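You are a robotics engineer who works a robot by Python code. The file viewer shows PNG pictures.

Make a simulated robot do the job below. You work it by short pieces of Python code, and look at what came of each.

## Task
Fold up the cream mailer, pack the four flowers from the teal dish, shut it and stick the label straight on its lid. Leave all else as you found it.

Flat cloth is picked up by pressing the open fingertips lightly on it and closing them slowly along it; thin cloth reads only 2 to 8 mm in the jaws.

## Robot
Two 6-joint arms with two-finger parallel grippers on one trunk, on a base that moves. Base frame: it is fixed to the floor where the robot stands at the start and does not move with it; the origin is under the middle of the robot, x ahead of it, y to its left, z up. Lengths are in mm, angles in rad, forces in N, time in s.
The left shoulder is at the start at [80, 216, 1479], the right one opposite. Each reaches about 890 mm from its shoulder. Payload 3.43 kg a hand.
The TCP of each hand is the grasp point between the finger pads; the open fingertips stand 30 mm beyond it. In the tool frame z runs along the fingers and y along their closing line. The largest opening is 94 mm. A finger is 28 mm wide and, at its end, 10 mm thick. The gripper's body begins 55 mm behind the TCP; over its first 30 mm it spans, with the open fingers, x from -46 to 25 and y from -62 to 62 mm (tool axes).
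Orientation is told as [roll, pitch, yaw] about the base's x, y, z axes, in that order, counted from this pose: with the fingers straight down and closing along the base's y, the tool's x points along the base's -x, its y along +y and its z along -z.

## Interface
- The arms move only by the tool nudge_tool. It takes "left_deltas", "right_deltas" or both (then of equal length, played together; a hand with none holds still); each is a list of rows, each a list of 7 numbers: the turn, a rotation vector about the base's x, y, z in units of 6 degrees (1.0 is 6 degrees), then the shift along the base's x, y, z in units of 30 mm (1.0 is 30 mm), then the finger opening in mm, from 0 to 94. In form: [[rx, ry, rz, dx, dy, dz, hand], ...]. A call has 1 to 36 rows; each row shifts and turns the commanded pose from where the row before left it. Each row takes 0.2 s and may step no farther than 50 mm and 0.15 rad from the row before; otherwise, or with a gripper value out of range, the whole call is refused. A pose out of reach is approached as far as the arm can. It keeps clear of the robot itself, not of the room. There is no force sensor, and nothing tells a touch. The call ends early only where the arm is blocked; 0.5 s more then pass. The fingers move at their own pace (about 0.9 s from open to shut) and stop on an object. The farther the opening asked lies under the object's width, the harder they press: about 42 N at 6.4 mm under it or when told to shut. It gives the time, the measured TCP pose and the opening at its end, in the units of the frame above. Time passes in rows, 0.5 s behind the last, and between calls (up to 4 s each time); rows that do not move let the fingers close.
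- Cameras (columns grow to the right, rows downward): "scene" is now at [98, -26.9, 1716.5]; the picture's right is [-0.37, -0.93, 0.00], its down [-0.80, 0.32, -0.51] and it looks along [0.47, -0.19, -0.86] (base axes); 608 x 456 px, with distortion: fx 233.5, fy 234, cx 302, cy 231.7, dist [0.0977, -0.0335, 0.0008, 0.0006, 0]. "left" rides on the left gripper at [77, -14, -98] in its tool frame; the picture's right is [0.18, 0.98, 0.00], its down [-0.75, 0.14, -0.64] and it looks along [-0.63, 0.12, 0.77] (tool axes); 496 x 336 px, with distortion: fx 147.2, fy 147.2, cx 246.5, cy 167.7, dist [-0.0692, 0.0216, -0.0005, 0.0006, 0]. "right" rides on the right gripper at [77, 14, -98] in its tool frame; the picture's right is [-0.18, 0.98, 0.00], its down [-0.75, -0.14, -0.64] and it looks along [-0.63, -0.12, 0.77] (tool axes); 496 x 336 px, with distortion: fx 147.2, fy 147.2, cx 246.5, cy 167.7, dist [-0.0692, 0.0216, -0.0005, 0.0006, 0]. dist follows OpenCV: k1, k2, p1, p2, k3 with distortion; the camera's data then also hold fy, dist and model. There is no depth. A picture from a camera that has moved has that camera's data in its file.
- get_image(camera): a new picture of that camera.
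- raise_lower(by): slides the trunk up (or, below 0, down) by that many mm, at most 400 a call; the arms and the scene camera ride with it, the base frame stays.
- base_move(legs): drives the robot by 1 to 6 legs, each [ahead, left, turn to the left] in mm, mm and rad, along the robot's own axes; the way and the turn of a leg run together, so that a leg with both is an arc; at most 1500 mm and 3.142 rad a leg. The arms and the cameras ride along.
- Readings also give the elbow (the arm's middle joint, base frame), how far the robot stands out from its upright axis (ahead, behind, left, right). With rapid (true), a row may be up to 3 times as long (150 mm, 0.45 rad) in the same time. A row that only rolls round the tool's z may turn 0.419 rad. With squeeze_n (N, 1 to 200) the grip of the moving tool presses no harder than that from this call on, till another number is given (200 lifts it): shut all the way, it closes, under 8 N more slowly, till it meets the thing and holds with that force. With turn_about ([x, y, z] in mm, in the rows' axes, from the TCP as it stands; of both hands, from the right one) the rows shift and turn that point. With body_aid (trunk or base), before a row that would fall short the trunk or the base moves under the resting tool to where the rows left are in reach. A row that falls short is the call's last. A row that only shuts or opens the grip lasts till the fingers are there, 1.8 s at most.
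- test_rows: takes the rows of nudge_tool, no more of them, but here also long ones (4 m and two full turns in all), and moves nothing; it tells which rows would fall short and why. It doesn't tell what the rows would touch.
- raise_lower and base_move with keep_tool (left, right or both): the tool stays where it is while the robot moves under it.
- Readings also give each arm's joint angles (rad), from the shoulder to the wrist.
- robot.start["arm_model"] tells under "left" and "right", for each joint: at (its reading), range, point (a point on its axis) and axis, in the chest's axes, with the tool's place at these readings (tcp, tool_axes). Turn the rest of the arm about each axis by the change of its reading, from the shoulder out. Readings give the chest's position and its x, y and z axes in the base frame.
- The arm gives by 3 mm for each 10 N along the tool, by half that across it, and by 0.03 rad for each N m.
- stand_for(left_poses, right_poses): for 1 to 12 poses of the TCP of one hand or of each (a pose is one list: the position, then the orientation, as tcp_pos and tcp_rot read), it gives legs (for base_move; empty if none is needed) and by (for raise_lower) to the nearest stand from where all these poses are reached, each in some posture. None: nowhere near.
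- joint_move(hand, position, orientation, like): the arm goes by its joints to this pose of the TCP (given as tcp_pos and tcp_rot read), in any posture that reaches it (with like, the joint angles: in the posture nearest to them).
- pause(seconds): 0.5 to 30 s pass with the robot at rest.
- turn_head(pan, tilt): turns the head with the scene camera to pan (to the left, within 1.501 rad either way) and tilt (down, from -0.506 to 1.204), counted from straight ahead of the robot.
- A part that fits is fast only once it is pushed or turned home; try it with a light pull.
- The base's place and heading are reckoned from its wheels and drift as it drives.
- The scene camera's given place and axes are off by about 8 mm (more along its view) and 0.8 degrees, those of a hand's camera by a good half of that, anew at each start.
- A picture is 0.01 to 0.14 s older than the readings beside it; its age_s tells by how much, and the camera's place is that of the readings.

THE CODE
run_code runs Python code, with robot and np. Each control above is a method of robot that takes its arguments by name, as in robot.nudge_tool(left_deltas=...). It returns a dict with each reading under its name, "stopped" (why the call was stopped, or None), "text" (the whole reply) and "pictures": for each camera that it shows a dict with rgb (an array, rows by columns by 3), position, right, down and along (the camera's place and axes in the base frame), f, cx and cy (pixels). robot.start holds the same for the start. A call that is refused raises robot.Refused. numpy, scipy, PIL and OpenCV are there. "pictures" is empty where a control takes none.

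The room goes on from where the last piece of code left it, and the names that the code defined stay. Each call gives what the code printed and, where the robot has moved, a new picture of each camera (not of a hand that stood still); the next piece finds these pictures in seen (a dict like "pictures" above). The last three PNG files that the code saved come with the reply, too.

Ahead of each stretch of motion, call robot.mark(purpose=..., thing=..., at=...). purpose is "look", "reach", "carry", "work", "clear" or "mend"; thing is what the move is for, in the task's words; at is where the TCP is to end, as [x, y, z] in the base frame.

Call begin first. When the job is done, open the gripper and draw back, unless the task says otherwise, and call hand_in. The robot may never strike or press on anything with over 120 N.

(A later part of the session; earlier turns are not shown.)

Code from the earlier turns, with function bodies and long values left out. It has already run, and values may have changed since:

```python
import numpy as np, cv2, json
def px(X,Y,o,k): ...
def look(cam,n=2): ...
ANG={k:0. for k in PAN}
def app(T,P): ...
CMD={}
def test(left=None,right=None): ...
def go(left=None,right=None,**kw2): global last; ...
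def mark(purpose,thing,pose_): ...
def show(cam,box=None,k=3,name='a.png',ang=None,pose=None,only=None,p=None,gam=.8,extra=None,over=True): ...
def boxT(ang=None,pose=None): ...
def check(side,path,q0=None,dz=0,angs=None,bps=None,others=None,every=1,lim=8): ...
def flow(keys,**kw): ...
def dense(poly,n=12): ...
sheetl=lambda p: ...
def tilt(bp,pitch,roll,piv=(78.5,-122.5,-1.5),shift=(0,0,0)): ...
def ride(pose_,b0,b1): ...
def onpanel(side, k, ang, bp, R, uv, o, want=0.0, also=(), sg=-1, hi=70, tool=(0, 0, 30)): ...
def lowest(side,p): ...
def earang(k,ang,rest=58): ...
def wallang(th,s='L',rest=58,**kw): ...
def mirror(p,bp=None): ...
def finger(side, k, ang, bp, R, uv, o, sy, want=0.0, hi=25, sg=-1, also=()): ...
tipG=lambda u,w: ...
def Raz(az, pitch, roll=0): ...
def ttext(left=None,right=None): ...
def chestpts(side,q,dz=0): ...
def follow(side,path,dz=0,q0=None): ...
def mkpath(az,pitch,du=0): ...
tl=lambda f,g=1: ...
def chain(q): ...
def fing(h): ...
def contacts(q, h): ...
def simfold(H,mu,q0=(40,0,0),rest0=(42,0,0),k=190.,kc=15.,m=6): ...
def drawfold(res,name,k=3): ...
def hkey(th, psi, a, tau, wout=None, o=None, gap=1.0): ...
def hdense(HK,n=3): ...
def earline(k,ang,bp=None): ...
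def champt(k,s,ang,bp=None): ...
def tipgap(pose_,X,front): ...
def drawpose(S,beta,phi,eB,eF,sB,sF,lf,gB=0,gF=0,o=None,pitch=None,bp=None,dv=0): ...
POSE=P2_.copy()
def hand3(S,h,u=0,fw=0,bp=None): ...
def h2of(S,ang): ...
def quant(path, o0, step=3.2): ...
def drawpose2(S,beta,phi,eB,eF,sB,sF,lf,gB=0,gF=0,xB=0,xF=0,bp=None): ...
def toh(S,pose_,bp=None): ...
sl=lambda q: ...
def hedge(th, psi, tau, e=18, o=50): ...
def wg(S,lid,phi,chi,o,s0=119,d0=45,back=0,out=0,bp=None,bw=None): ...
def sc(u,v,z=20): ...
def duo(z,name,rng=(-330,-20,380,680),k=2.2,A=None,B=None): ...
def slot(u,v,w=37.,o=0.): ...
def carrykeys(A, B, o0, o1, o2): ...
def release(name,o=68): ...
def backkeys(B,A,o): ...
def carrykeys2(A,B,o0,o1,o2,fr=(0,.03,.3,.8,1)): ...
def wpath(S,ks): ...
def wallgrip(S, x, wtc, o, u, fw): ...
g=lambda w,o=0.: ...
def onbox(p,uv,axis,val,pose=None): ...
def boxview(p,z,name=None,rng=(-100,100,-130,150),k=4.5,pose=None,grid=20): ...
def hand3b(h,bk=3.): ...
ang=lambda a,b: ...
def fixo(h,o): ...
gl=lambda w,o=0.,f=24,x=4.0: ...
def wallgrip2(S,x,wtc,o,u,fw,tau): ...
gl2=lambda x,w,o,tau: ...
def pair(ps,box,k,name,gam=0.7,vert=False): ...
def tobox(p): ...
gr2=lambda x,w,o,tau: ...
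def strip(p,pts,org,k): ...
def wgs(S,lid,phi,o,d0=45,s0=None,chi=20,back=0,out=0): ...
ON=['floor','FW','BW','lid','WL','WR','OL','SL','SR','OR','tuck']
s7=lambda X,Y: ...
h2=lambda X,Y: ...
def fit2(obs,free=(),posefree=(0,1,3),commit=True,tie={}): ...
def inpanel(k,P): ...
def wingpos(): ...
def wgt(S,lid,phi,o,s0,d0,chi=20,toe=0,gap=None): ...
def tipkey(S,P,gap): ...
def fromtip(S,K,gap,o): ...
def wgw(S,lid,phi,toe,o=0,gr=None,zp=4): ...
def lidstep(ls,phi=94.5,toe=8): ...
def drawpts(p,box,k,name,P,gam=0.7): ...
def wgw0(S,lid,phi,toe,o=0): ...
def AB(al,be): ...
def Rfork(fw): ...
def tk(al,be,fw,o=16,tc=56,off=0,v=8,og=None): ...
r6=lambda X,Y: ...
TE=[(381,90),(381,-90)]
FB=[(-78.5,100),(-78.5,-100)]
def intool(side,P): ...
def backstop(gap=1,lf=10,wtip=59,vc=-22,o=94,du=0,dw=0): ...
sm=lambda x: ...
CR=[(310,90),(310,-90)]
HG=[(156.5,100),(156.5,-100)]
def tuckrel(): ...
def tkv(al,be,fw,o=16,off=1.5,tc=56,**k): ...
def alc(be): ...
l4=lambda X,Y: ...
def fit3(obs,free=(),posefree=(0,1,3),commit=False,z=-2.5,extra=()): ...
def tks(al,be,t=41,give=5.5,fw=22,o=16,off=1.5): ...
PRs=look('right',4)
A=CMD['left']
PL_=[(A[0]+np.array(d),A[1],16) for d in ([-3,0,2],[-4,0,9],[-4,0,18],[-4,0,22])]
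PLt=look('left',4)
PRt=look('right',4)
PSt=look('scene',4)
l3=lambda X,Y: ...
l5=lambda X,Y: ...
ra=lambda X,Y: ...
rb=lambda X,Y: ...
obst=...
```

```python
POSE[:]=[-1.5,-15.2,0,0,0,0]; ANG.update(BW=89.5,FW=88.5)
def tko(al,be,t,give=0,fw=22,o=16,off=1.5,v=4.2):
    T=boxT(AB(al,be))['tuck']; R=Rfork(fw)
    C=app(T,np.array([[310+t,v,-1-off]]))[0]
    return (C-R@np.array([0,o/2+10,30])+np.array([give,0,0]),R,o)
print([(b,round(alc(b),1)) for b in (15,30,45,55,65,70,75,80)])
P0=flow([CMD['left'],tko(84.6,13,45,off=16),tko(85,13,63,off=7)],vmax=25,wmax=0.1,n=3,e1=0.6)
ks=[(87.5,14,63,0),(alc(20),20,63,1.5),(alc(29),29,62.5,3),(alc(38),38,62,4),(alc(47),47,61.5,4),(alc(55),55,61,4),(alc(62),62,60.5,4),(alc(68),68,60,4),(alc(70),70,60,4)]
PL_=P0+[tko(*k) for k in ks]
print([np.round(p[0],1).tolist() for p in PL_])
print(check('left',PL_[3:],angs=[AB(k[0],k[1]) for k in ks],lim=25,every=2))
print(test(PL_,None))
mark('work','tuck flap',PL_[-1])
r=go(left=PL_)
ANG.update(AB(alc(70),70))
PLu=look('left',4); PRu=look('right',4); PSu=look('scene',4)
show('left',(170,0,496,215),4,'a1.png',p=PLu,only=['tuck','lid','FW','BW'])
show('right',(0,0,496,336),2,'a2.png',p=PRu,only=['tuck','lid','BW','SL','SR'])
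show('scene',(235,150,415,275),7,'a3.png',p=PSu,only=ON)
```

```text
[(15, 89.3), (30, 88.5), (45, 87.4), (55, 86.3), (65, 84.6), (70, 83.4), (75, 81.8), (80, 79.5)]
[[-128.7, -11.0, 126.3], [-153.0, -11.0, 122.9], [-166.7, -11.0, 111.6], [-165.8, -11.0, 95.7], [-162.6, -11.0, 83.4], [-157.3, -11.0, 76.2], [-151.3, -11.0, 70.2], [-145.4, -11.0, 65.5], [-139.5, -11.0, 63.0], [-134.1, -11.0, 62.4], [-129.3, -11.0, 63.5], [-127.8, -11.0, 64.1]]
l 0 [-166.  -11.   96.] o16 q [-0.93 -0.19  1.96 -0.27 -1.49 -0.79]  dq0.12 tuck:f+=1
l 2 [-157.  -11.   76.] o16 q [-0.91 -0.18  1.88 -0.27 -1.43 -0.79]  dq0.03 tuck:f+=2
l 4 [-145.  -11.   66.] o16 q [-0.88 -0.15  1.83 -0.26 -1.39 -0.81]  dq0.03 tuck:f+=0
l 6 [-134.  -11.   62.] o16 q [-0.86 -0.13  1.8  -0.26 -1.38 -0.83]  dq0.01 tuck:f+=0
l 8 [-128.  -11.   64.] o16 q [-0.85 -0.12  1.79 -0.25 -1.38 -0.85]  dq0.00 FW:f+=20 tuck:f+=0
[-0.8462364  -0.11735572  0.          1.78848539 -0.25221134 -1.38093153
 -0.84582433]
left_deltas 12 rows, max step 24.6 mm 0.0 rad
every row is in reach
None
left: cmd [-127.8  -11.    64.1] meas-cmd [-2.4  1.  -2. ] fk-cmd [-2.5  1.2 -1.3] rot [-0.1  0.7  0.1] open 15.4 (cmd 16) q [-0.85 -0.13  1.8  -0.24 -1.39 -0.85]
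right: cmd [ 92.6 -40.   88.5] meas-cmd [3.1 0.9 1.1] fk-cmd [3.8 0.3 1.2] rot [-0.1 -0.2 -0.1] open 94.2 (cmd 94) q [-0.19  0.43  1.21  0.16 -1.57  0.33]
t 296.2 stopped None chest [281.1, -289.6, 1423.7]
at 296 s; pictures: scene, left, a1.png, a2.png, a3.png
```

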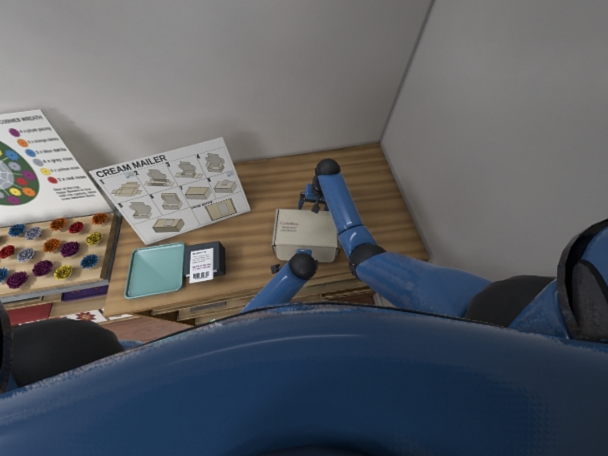

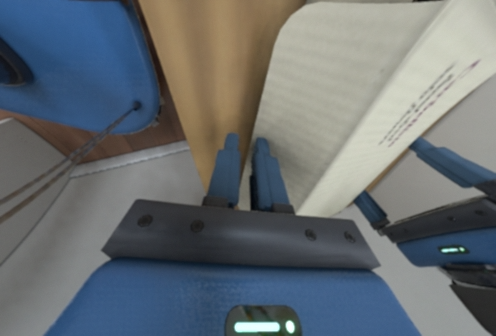

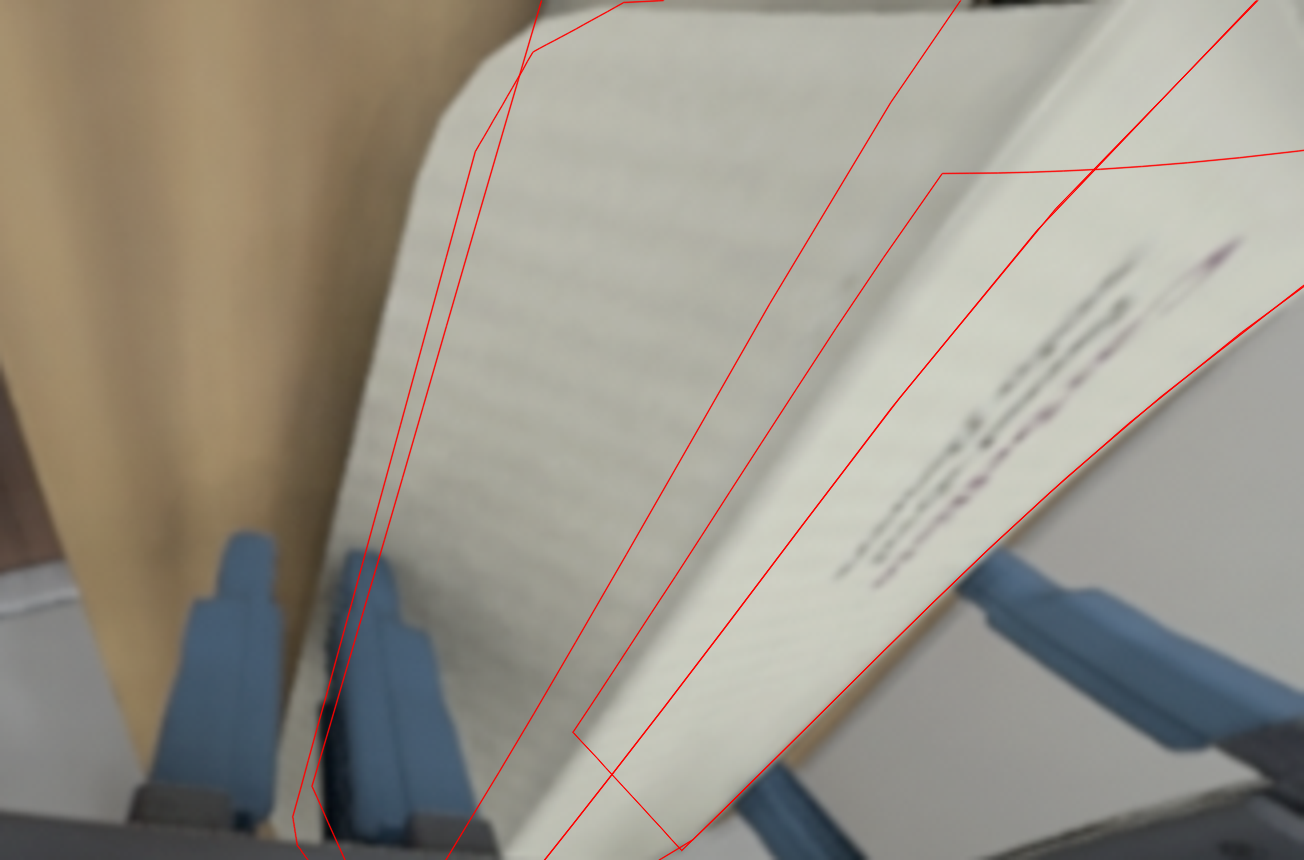

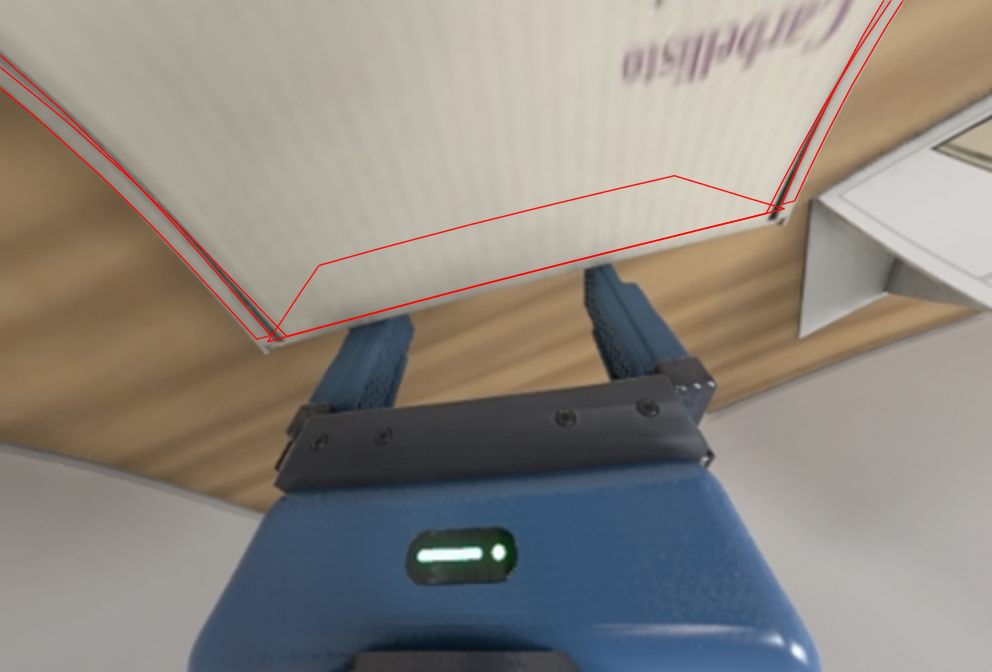

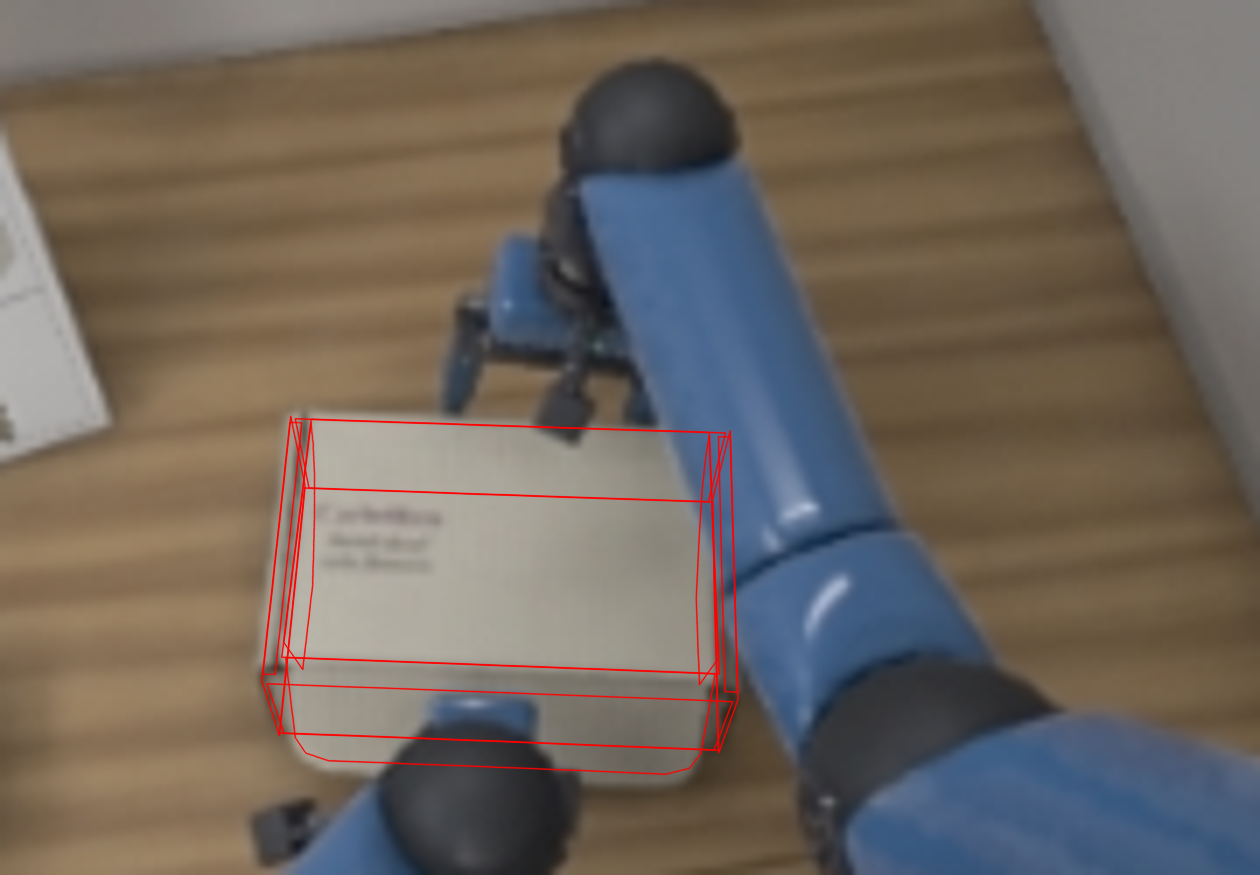

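```python
ANG.update(lid=87,tuck=60)
obsu=[(PLu,'tuck',TE,l4(414,190)),(PLu,'tuck',TE,l4(362,400)),(PLu,'tuck',TE,l4(290,690)),(PLu,'tuck',[(310,106),(365,105)],l4(700,12)),
 (PLu,'lid',CR,l4(1000,170)),(PLu,'lid',CR,l4(760,490)),(PLu,'lid',CR,l4(560,770)),(PLu,'BW',HG,l4(1200,365)),
 (PRu,'lid',(158,-111),h2(281,341)),(PRu,'lid',(158,111),h2(770,220)),
 (PRu,'lid',[(158,-111),(310,-111)],h2(0,60)),(PRu,'lid',[(158,111),(310,111)],h2(887,0)),
 (PRu,'OR',[(-76,-200),(76,-200)],h2(0,95)),(PRu,'OL',[(-76,200),(76,200)],h2(907,0)),
 (PSu,'tuck',TE,s7(650,786)),(PSu,'lid',CR,s7(650,674)),(PSu,'BW',HG,s7(400,412)),(PSu,'OL',(-80,201.5),s7(260,672))]
fit3(obsu,('lid','tuck'),(0,1,2,3),z=-2,extra=('hw','tl'))
ps,a,e=fit3(obsu,('lid','tuck'),(0,1,2,3),z=-2,extra=('hw',),commit=True)
tuckrel()
```

```text
[  1.5 -15.1   0.4  -0.6   0.    0. ] {'lid': 88.4, 'tuck': 67.1, 'hw': 1.6, 'tl': 6.6} [-0.4 -0.1  0.6  0.  -0.8  0.3  1.2  0.9 -0.6  0.3  0.  -0.  -0.7  0.2
  0.5 -0.6 -0.1 -0.2 -0.1 -0.5  0.1]
[  1.2 -15.5   0.8  -0.5   0.    0. ] {'lid': 88.5, 'tuck': 58.8, 'hw': 1.0} [-0.3  0.1  0.8 -0.3 -0.9  0.2  1.2  1.1 -0.4  0.4 -0.2 -0.2 -0.8  0.4
 -0.  -0.5 -0.6 -0.2 -0.2 -0.4  0.2]
alpha 88.0 beta 58.8 tip in tool [[-0.1  3.6 41.3]]
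  finger y=7.7: t 61.1 n -6.8
  finger y=17.7: t 52.9 n -1.0
  finger y=-7.7: t 73.6 n -15.7
  backstop [128.8 -69.   -2.2]
  backstop [146.7  33.4  -1.3]
at 296 s; pictures: none, as the robot has not moved
```

```python
POSE[:]=[0.8,-15.4,0.5,-0.3,0,0]
print(np.round(CMD['left'][0],1),np.round(tko(88,60,53,2,off=0.5)[0],1))
ks=[(87.5,66),(86,73),(84,79),(80.5,83),(76,86),(71,88),(68,89),(67.5,89.5)]
PL_=[tko(a,b,53,2,off=0.5) for a,b in ks]
print([np.round(p[0],1).tolist() for p in PL_])
mark('work','tuck flap',PL_[-1])
r=go(left=PL_)
ANG.update(AB(*ks[-1]),FW=86)
PLv=look('left',4); PRv=look('right',4); PSv=look('scene',4)
show('left',(170,0,496,215),4,'a1.png',p=PLv,only=['tuck','lid','FW','BW'])
show('right',(0,0,496,336),2,'a2.png',p=PRv,only=['tuck','lid','BW','SL','SR'])
show('scene',(235,150,415,275),7,'a3.png',p=PSv,only=ON)
```

```text
[-127.8  -11.    64.1] [-128.7  -10.5   60.8]
[[-124.3, -10.5, 59.5], [-119.4, -10.6, 61.3], [-115.5, -10.6, 65.4], [-113.8, -10.6, 74.5], [-112.7, -10.6, 86.8], [-111.5, -10.6, 100.6], [-110.3, -10.6, 108.9], [-109.8, -10.6, 110.1]]
left: cmd [-109.8  -10.6  110.1] meas-cmd [-7.9  1.7 -2.6] fk-cmd [-7.8  1.7 -2.3] rot [0.2 1.5 0.1] open 14.0 (cmd 16) q [-0.82 -0.09  1.9  -0.22 -1.54 -0.92]
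right: cmd [ 92.6 -40.   88.5] meas-cmd [7.7 0.7 3.2] fk-cmd [8.5 0.2 2.5] rot [-0.2 -0.9 -0.6] open 94.2 (cmd 94) q [-0.19  0.44  1.2   0.16 -1.56  0.33]
t 298.1 stopped None chest [281.1, -289.6, 1423.7]
at 298 s; pictures: scene, right, left, a1.png, a2.png, a3.png
```

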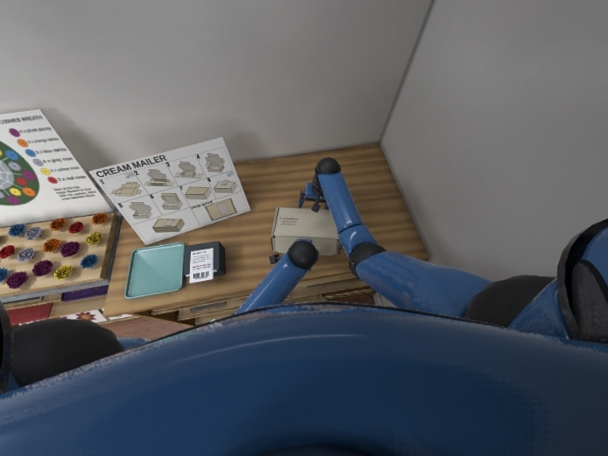

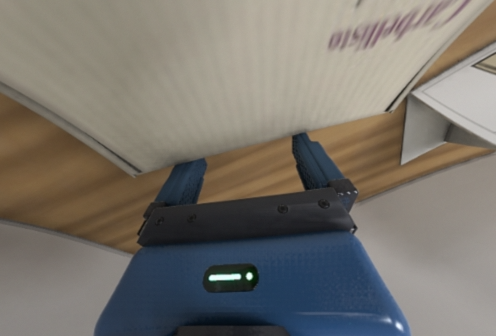

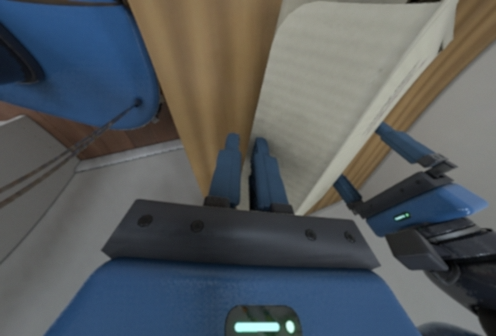

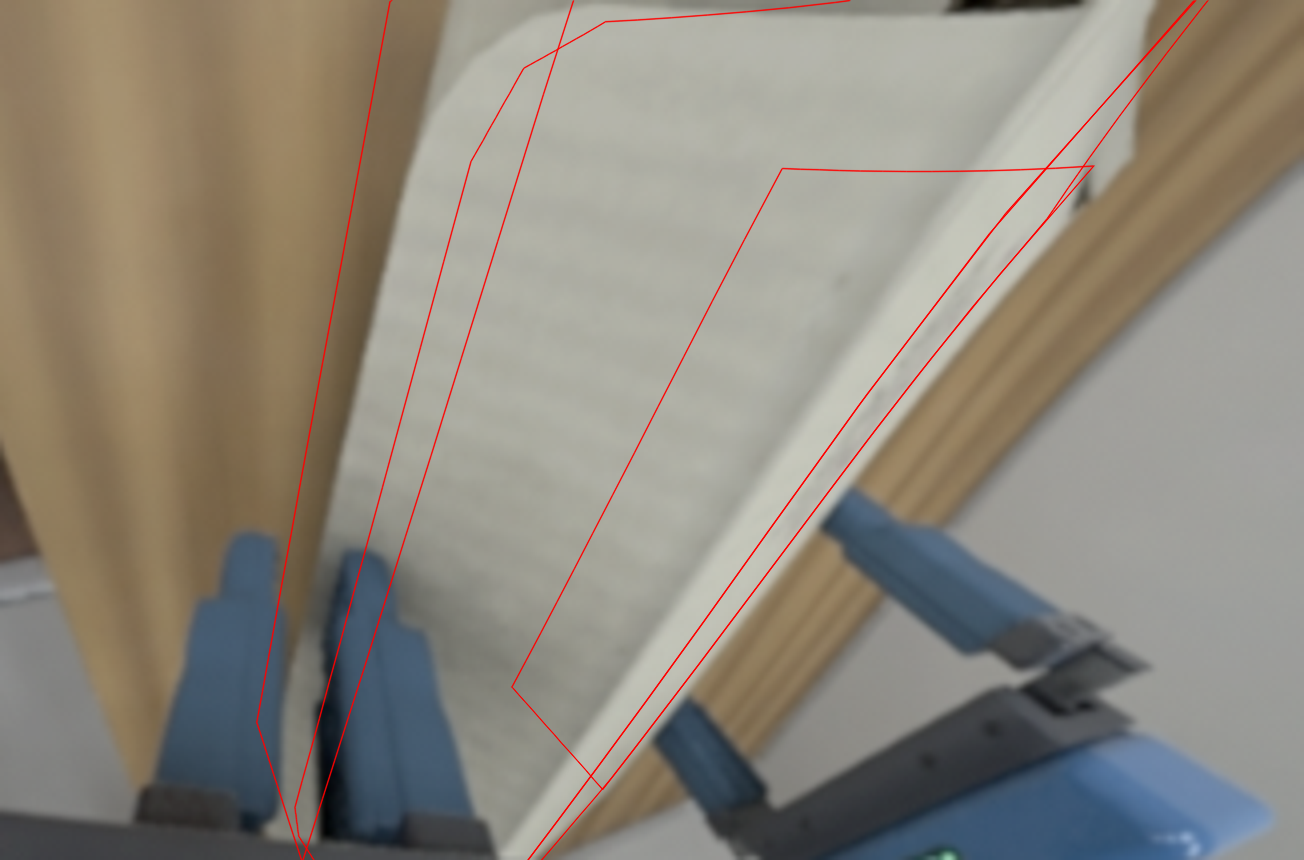

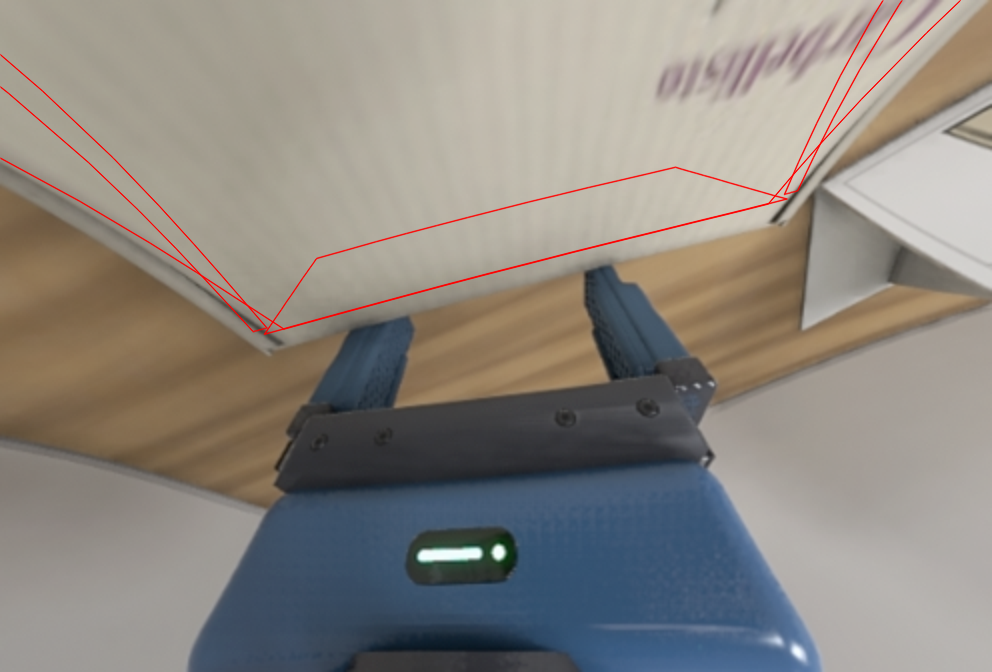

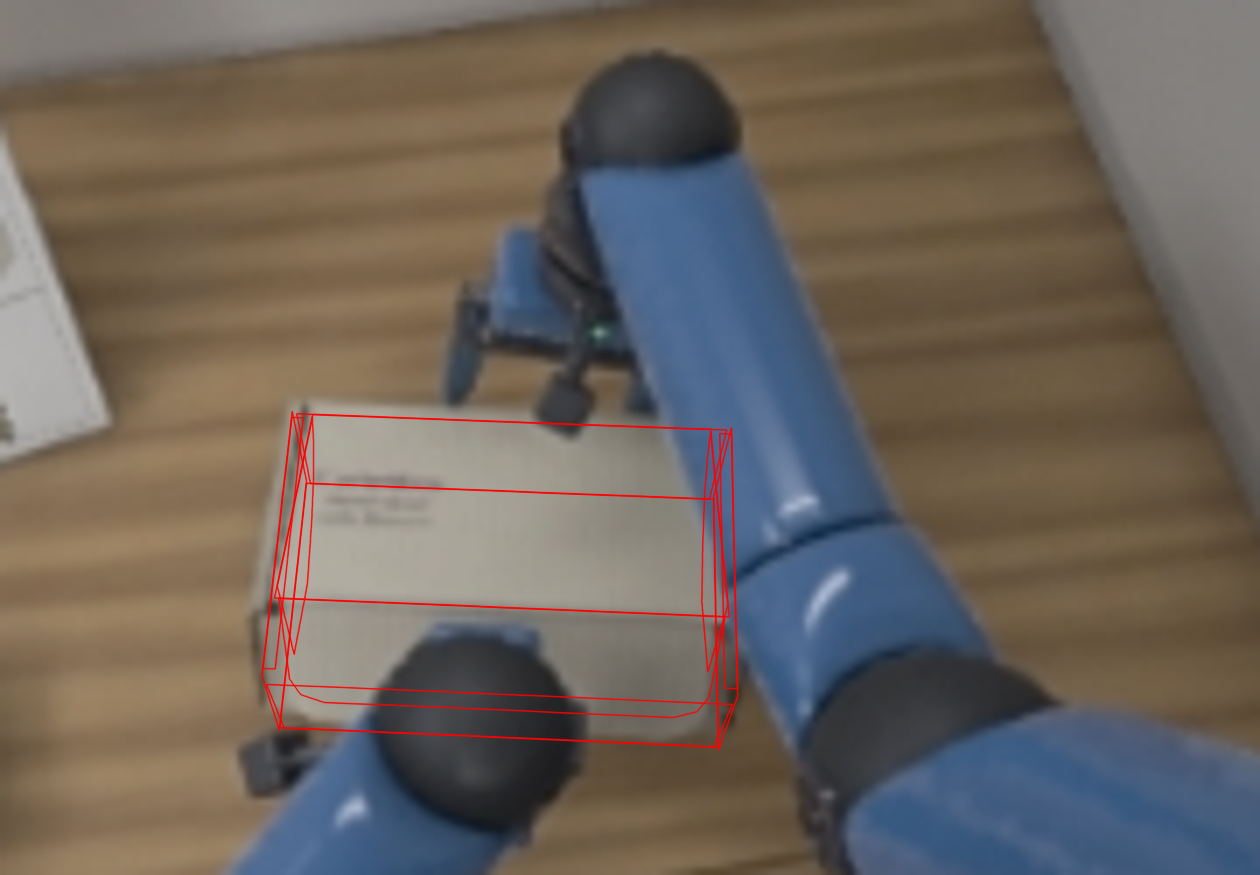

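```python
print(np.round(boxT(None,np.array([0,0,0,0,10,0.]))['floor'],2))
POSE[:]=[-10,-15.4,22,-0.3,17,0]; ANG.update(lid=87,tuck=70,FW=90)
obsv=[(PLv,'tuck',TE,l4(405,190)),(PLv,'tuck',TE,l4(358,400)),(PLv,'tuck',TE,l4(296,690)),(PLv,'tuck',[(310,106),(365,105)],l4(700,13)),
 (PLv,'lid',CR,l4(965,170)),(PLv,'lid',CR,l4(735,490)),(PLv,'lid',CR,l4(552,770)),(PLv,'BW',HG,l4(950,365)),(PLv,'FW',FB,l4(447,10)),(PLv,'OL',(80,201.5),l4(1135,160)),
 (PRv,'lid',(158,-111),h2(283,344)),(PRv,'lid',(158,111),h2(772,224)),
 (PRv,'lid',[(158,-111),(310,-111)],h2(0,158)),(PRv,'lid',[(158,111),(310,111)],h2(972,0)),
 (PRv,'OR',[(-76,-200),(76,-200)],h2(0,187)),(PRv,'OL',[(-76,200),(76,200)],h2(990,0)),
 (PSv,'tuck',TE,s7(650,738)),(PSv,'lid',CR,s7(650,618)),(PSv,'BW',HG,s7(400,403)),(PSv,'OL',(-80,201.5),s7(252,610))]
fit3(obsv,('lid','tuck'),(0,1,2,3,4),z=-2,extra=('hw','tl'))
ps,a,e=fit3(obsv,('lid','tuck'),(0,1,2,3,4),z=-2,extra=('hw',),commit=True)
tuckrel(); T=boxT(); print(np.round(app(T['floor'],np.array([[-78.5,0,0],[78.5,0,0.]])),1),np.round(app(T['lid'],np.array([[156.5,0,0],[310,0,0.]])),1))
```

```text
[[ 0.98  0.    0.17  0.  ]
 [ 0.    1.    0.    0.  ]
 [-0.17  0.    0.98  0.  ]
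 [ 0.    0.    0.    1.  ]]
[-10.  -15.8  26.   -0.8  15.9   0. ] {'lid': 88.9, 'tuck': 73.2, 'hw': 2.0, 'tl': -1.6} [ 0.6  0.2 -1.3 -0.  -0.8  0.6  0.1 -0.5  1.2  0.8 -1.6 -0.8  0.3 -1.9
 -0.8  0.7  0.8  0.  -1.2  0.   0.3  0.2 -0.3  0.3]
[-10.  -15.7  26.   -0.9  16.    0. ] {'lid': 88.9, 'tuck': 75.5, 'hw': 2.2} [ 0.6  0.1 -1.3  0.1 -0.8  0.7  0.1 -0.5  1.3  0.8 -1.6 -0.8  0.3 -1.8
 -0.8  0.7  0.7  0.1 -1.2  0.1  0.3  0.2 -0.4  0.2]
alpha 88.4 beta 75.5 tip in tool [[-0.4  5.4 47.1]]
  finger y=7.0: t 59.3 n -12.5
  finger y=17.0: t 51.4 n -6.5
  finger y=-7.0: t 70.4 n -21.1
  backstop [131.5 -68.1  -7.2]
  backstop [148.3  34.4  -1.5]
[[-85.4 -14.6  47.6]
 [ 65.5 -16.9   4.4]] [[ 87.6 -17.2  79.2]
 [-58.7 -15.  125.5]]
at 298 s; pictures: none, as the robot has not moved
```

```python
A=CMD['left']
PL_=[(A[0]+np.array(d),A[1],16) for d in ([-4,0,-0.7],[-8,0,-1.5],[-11.5,0,-2],[-14.5,0,-2.5],[-17,0,-3],[-18,0,-3])]
mark('mend','tuck flap',PL_[-1])
r=go(left=PL_)
POSE[:]=[0.8,-15.4,0.5,-0.3,0,0]; ANG.update(AB(75,63),FW=86)
PLw=look('left',4); PRw=look('right',4); PSw=look('scene',4)
show('left',(170,0,496,215),4,'a1.png',p=PLw,only=['tuck','lid','FW','BW'])
show('right',(0,0,496,336),2,'a2.png',p=PRw,only=['tuck','lid','BW','SL','SR'])
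show('scene',(235,150,415,275),7,'a3.png',p=PSw,only=ON)
```

```text
left: cmd [-127.8  -10.6  107.1] meas-cmd [-1.8  1.7 -0.5] fk-cmd [-1.2  1.  -1.1] rot [-0.1  0.4  0.3] open 15.7 (cmd 16) q [-0.85 -0.12  1.92 -0.24 -1.52 -0.88]
right: cmd [ 92.6 -40.   88.5] meas-cmd [1.4 1.2 0.1] fk-cmd [2.7 1.  0.6] rot [-0.3 -0.1  0. ] open 94.2 (cmd 94) q [-0.19  0.43  1.2   0.16 -1.57  0.33]
t 299.6 stopped None chest [280.9, -289.6, 1423.7]
at 300 s; pictures: scene, right, left, a1.png, a2.png, a3.png
```

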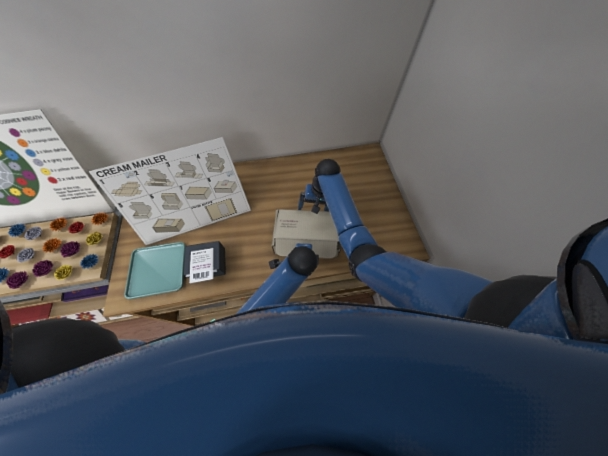

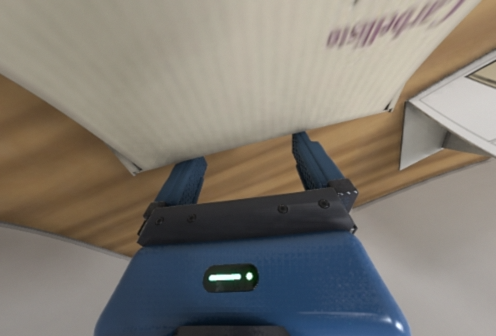

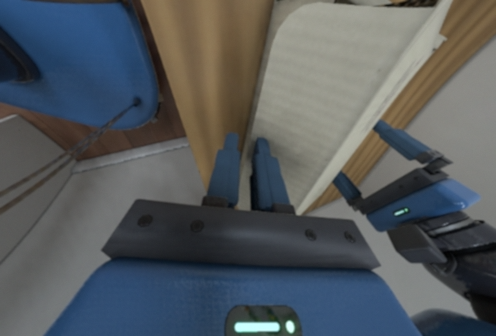

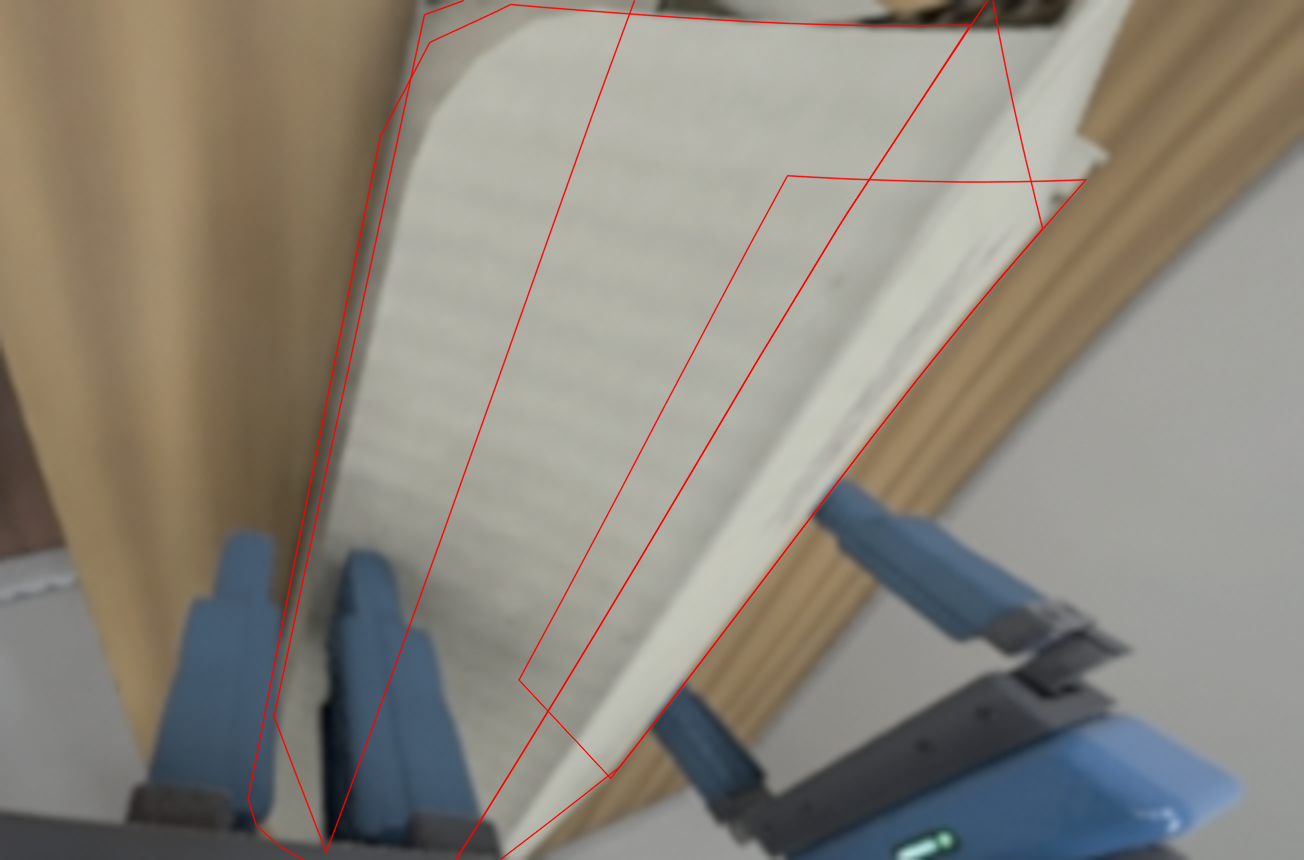

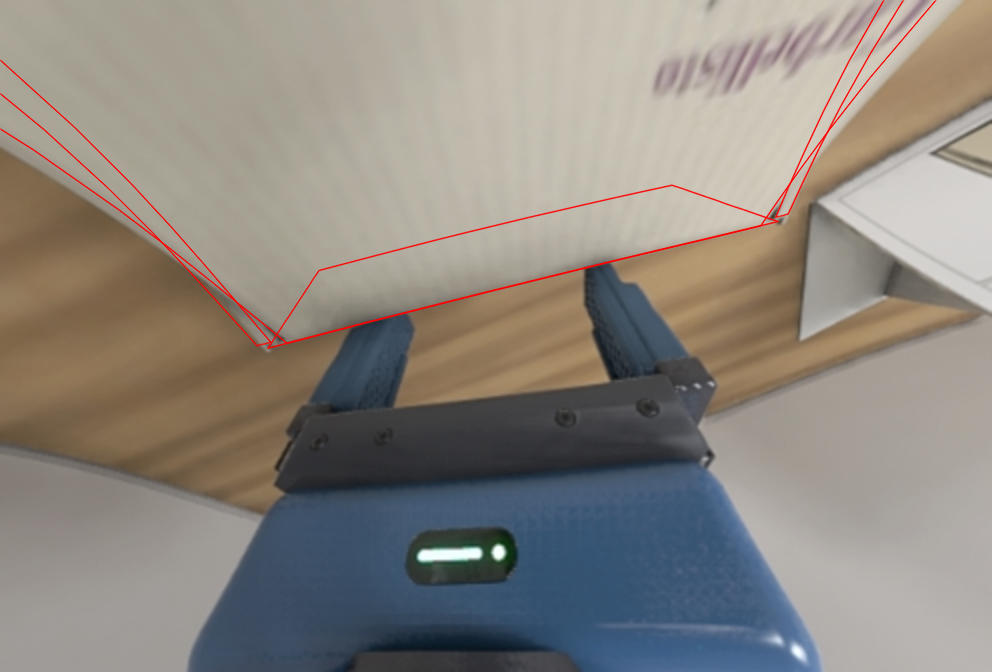

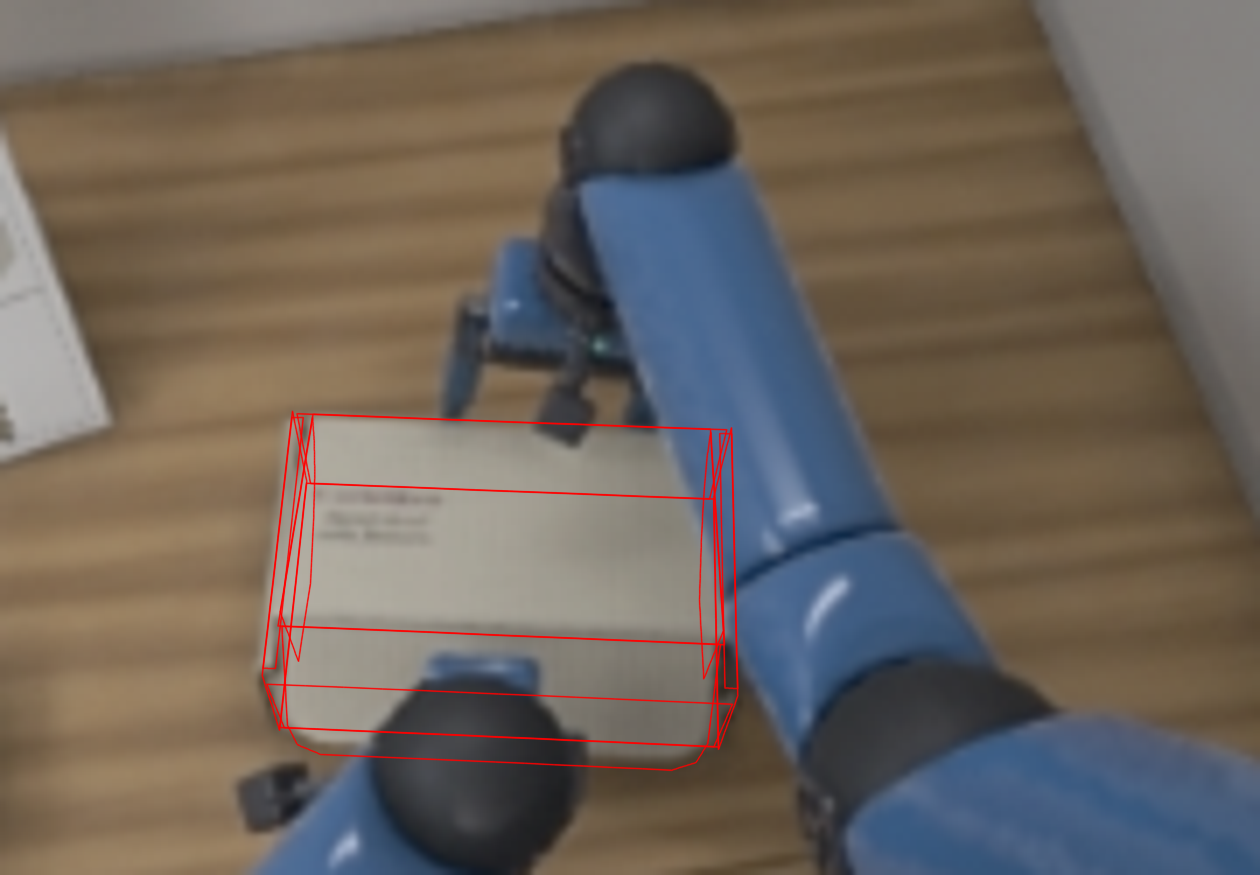

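```python
ANG.update(lid=72,tuck=70,FW=86)
obsw=[(PLw,'tuck',TE,l4(402,190)),(PLw,'tuck',TE,l4(355,400)),(PLw,'tuck',TE,l4(322,560)),(PLw,'tuck',[(310,106),(365,105)],l4(800,23)),
 (PLw,'lid',CR,l4(955,170)),(PLw,'lid',CR,l4(728,490)),(PLw,'lid',CR,l4(545,770)),(PLw,'BW',HG,l4(935,365)),(PLw,'FW',FB,l4(410,50)),(PLw,'FW',FB,l4(325,450)),(PLw,'OL',(80,201.5),l4(1108,155)),
 (PRw,'lid',(158,-111),h2(285,341)),(PRw,'lid',(158,111),h2(766,220)),
 (PRw,'lid',[(158,-111),(310,-111)],h2(0,148)),(PRw,'lid',[(158,111),(310,111)],h2(962,0)),
 (PRw,'OR',[(-76,-200),(76,-200)],h2(225,300)),
 (PSw,'tuck',TE,s7(650,760)),(PSw,'lid',CR,s7(650,634)),(PSw,'BW',HG,s7(400,415)),(PSw,'OL',(-80,201.5),s7(259,676))]
fit3(obsw,('lid','tuck'),(0,1,2,3,4),z=-2,extra=('hw','tl'))
ps,a,e=fit3(obsw,('lid','tuck'),(0,1,2,3),z=-2,extra=('hw',),commit=True)
tuckrel()
```

```text
[  4.  -14.8  -4.7  -0.3  -2.3   0. ] {'lid': 70.5, 'tuck': 66.0, 'hw': 1.4, 'tl': -2.5} [ 0.4  0.2 -0.7 -0.1 -0.9  0.6  0.4 -1.4 -0.8 -0.6  0.2 -1.4 -0.7  0.6
 -0.4  1.5 -0.   0.6 -0.4  0.2  0.5 -0.1 -0.1  0.7]
[  1.  -14.6  -1.9  -0.3   0.    0. ] {'lid': 72.7, 'tuck': 71.2, 'hw': 1.7} [ 0.3  0.1 -0.7 -0.1 -0.9  0.6  0.4 -1.5 -0.8 -0.6  0.  -1.6 -0.6  0.5
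 -0.3  1.5 -0.   0.5 -0.7  0.5  0.6 -0.2 -0.3  0. ]
alpha 72.2 beta 71.2 tip in tool [[-0.   5.  45.5]]
  finger y=7.8: t 60.4 n -11.6
  finger y=17.9: t 51.9 n -6.4
  finger y=-7.8: t 73.7 n -19.9
  backstop [130.7 -70.   -0.5]
  backstop [148.3  32.5   0.3]
at 300 s; pictures: none, as the robot has not moved
```

```python
POSE[:]=[1,-14.8,0,-0.3,0,0]
off0=CMD['left'][0]-tko(72,69,52)[0]; print(off0)
def tkr(al,be,t=52,give=0):
    P=tko(al,be,t,give); return (P[0]+off0,P[1],P[2])
ks=[(70.5,70,0.3),(67,73,0.8),(63,77,1.2),(59.5,82,1.5),(57,88,1.5),(55.5,94,1.5),(55,100,1.5),(55,105,1.5),(55,107,1.5)]
PL_=[tkr(a,b,52,g_) for a,b,g_ in ks]
A=CMD['right']; PR_=[(A[0]+np.array([0,0,-d]),A[1],94) for d in (1,2,2.5,3,3,3,3,3,3)]
print([np.round(p[0],1).tolist() for p in PL_])
print(check('left',PL_,angs=[AB(k[0],k[1]) for k in ks],others=PR_,lim=30,every=2))
print(check('right',PR_,angs=[AB(k[0],k[1]) for k in ks],others=PL_,lim=30,every=4))
mark('work','tuck flap',PL_[-1])
r=go(left=PL_,right=PR_)
ANG.update(AB(55,107),FW=86)
PLx=look('left',4); PRx=look('right',4); PSx=look('scene',4)
show('left',(170,0,496,215),4,'a1.png',p=PLx,only=['tuck','lid','FW','BW'])
show('right',(0,0,496,336),2,'a2.png',p=PRx,only=['tuck','lid','BW','SL','SR'])
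show('scene',(235,150,415,275),7,'a3.png',p=PSx,only=ON)
```

```text
[ 0.54945556 -0.68770075 -0.55457329]
[[-126.6, -10.6, 111.2], [-123.0, -10.6, 120.3], [-118.1, -10.7, 130.0], [-112.3, -10.7, 137.3], [-106.3, -10.7, 141.0], [-100.7, -10.7, 141.9], [-95.7, -10.8, 140.5], [-91.5, -10.8, 138.6], [-89.9, -10.8, 137.9]]
l 0 [-127.  -11.  111.] o16 q [-0.84 -0.11  1.93 -0.25 -1.52 -0.89]  dq0.01 FW:f+=21 tuck:f+=2
l 2 [-118.  -11.  130.] o16 q [-0.82 -0.08  1.96 -0.24 -1.58 -0.92]  dq0.03 tuck:f+=1
l 4 [-106.  -11.  141.] o16 q [-0.8  -0.05  1.96 -0.23 -1.6  -0.95]  dq0.01 tuck:f+=1
l 6 [-96. -11. 140.] o16 q [-0.78 -0.03  1.94 -0.23 -1.6  -0.97]  dq0.02 tuck:f+=1
l 8 [-90. -11. 138.] o16 q [-0.77 -0.02  1.92 -0.22 -1.58 -0.98]  dq0.01 FW:f-=29 lid:f+b=29 tuck:f+=1
[-0.77247078 -0.01728022  0.          1.91679431 -0.22384093 -1.5848062
 -0.97509337]
r 0 [ 93. -40.  88.] o94 q [-0.19  0.43  1.2   0.17 -1.57  0.32]  dq0.00 BW:f+=-2 lid:f+=-2 WR:f-b=24 SR:f-b=29 IR:f-b=29
r 4 [ 93. -40.  86.] o94 q [-0.19  0.43  1.19  0.17 -1.56  0.32]  dq0.00 BW:f+=-2 lid:f+=-2 WR:f-b=24 SR:f-b=29 IR:f-b=29
r 8 [ 93. -40.  86.] o94 q [-0.19  0.43  1.19  0.17 -1.56  0.32]  dq0.00 BW:f+=-2 lid:f+=-2 WR:f-b=24 SR:f-b=29 IR:f-b=29
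[-0.18556622  0.42706686  0.          1.19248733  0.165676   -1.56474763
  0.32176726]
left: cmd [-89.9 -10.8 137.9] meas-cmd [-1.3  1.4 -0.6] fk-cmd [-1.6  0.2 -0.4] rot [-0.1  0.5  0.3] open 15.5 (cmd 16) q [-0.78 -0.02  1.92 -0.22 -1.59 -0.97]
right: cmd [ 92.6 -40.   85.5] meas-cmd [1.  0.7 1.4] fk-cmd [2.7 0.4 2.3] rot [-0.1 -0.1  0.1] open 94.2 (cmd 94) q [-0.19  0.43  1.2   0.16 -1.57  0.32]
t 301.8 stopped None chest [280.6, -289.7, 1423.7]
at 302 s; pictures: scene, left, a1.png, a2.png, a3.png
```

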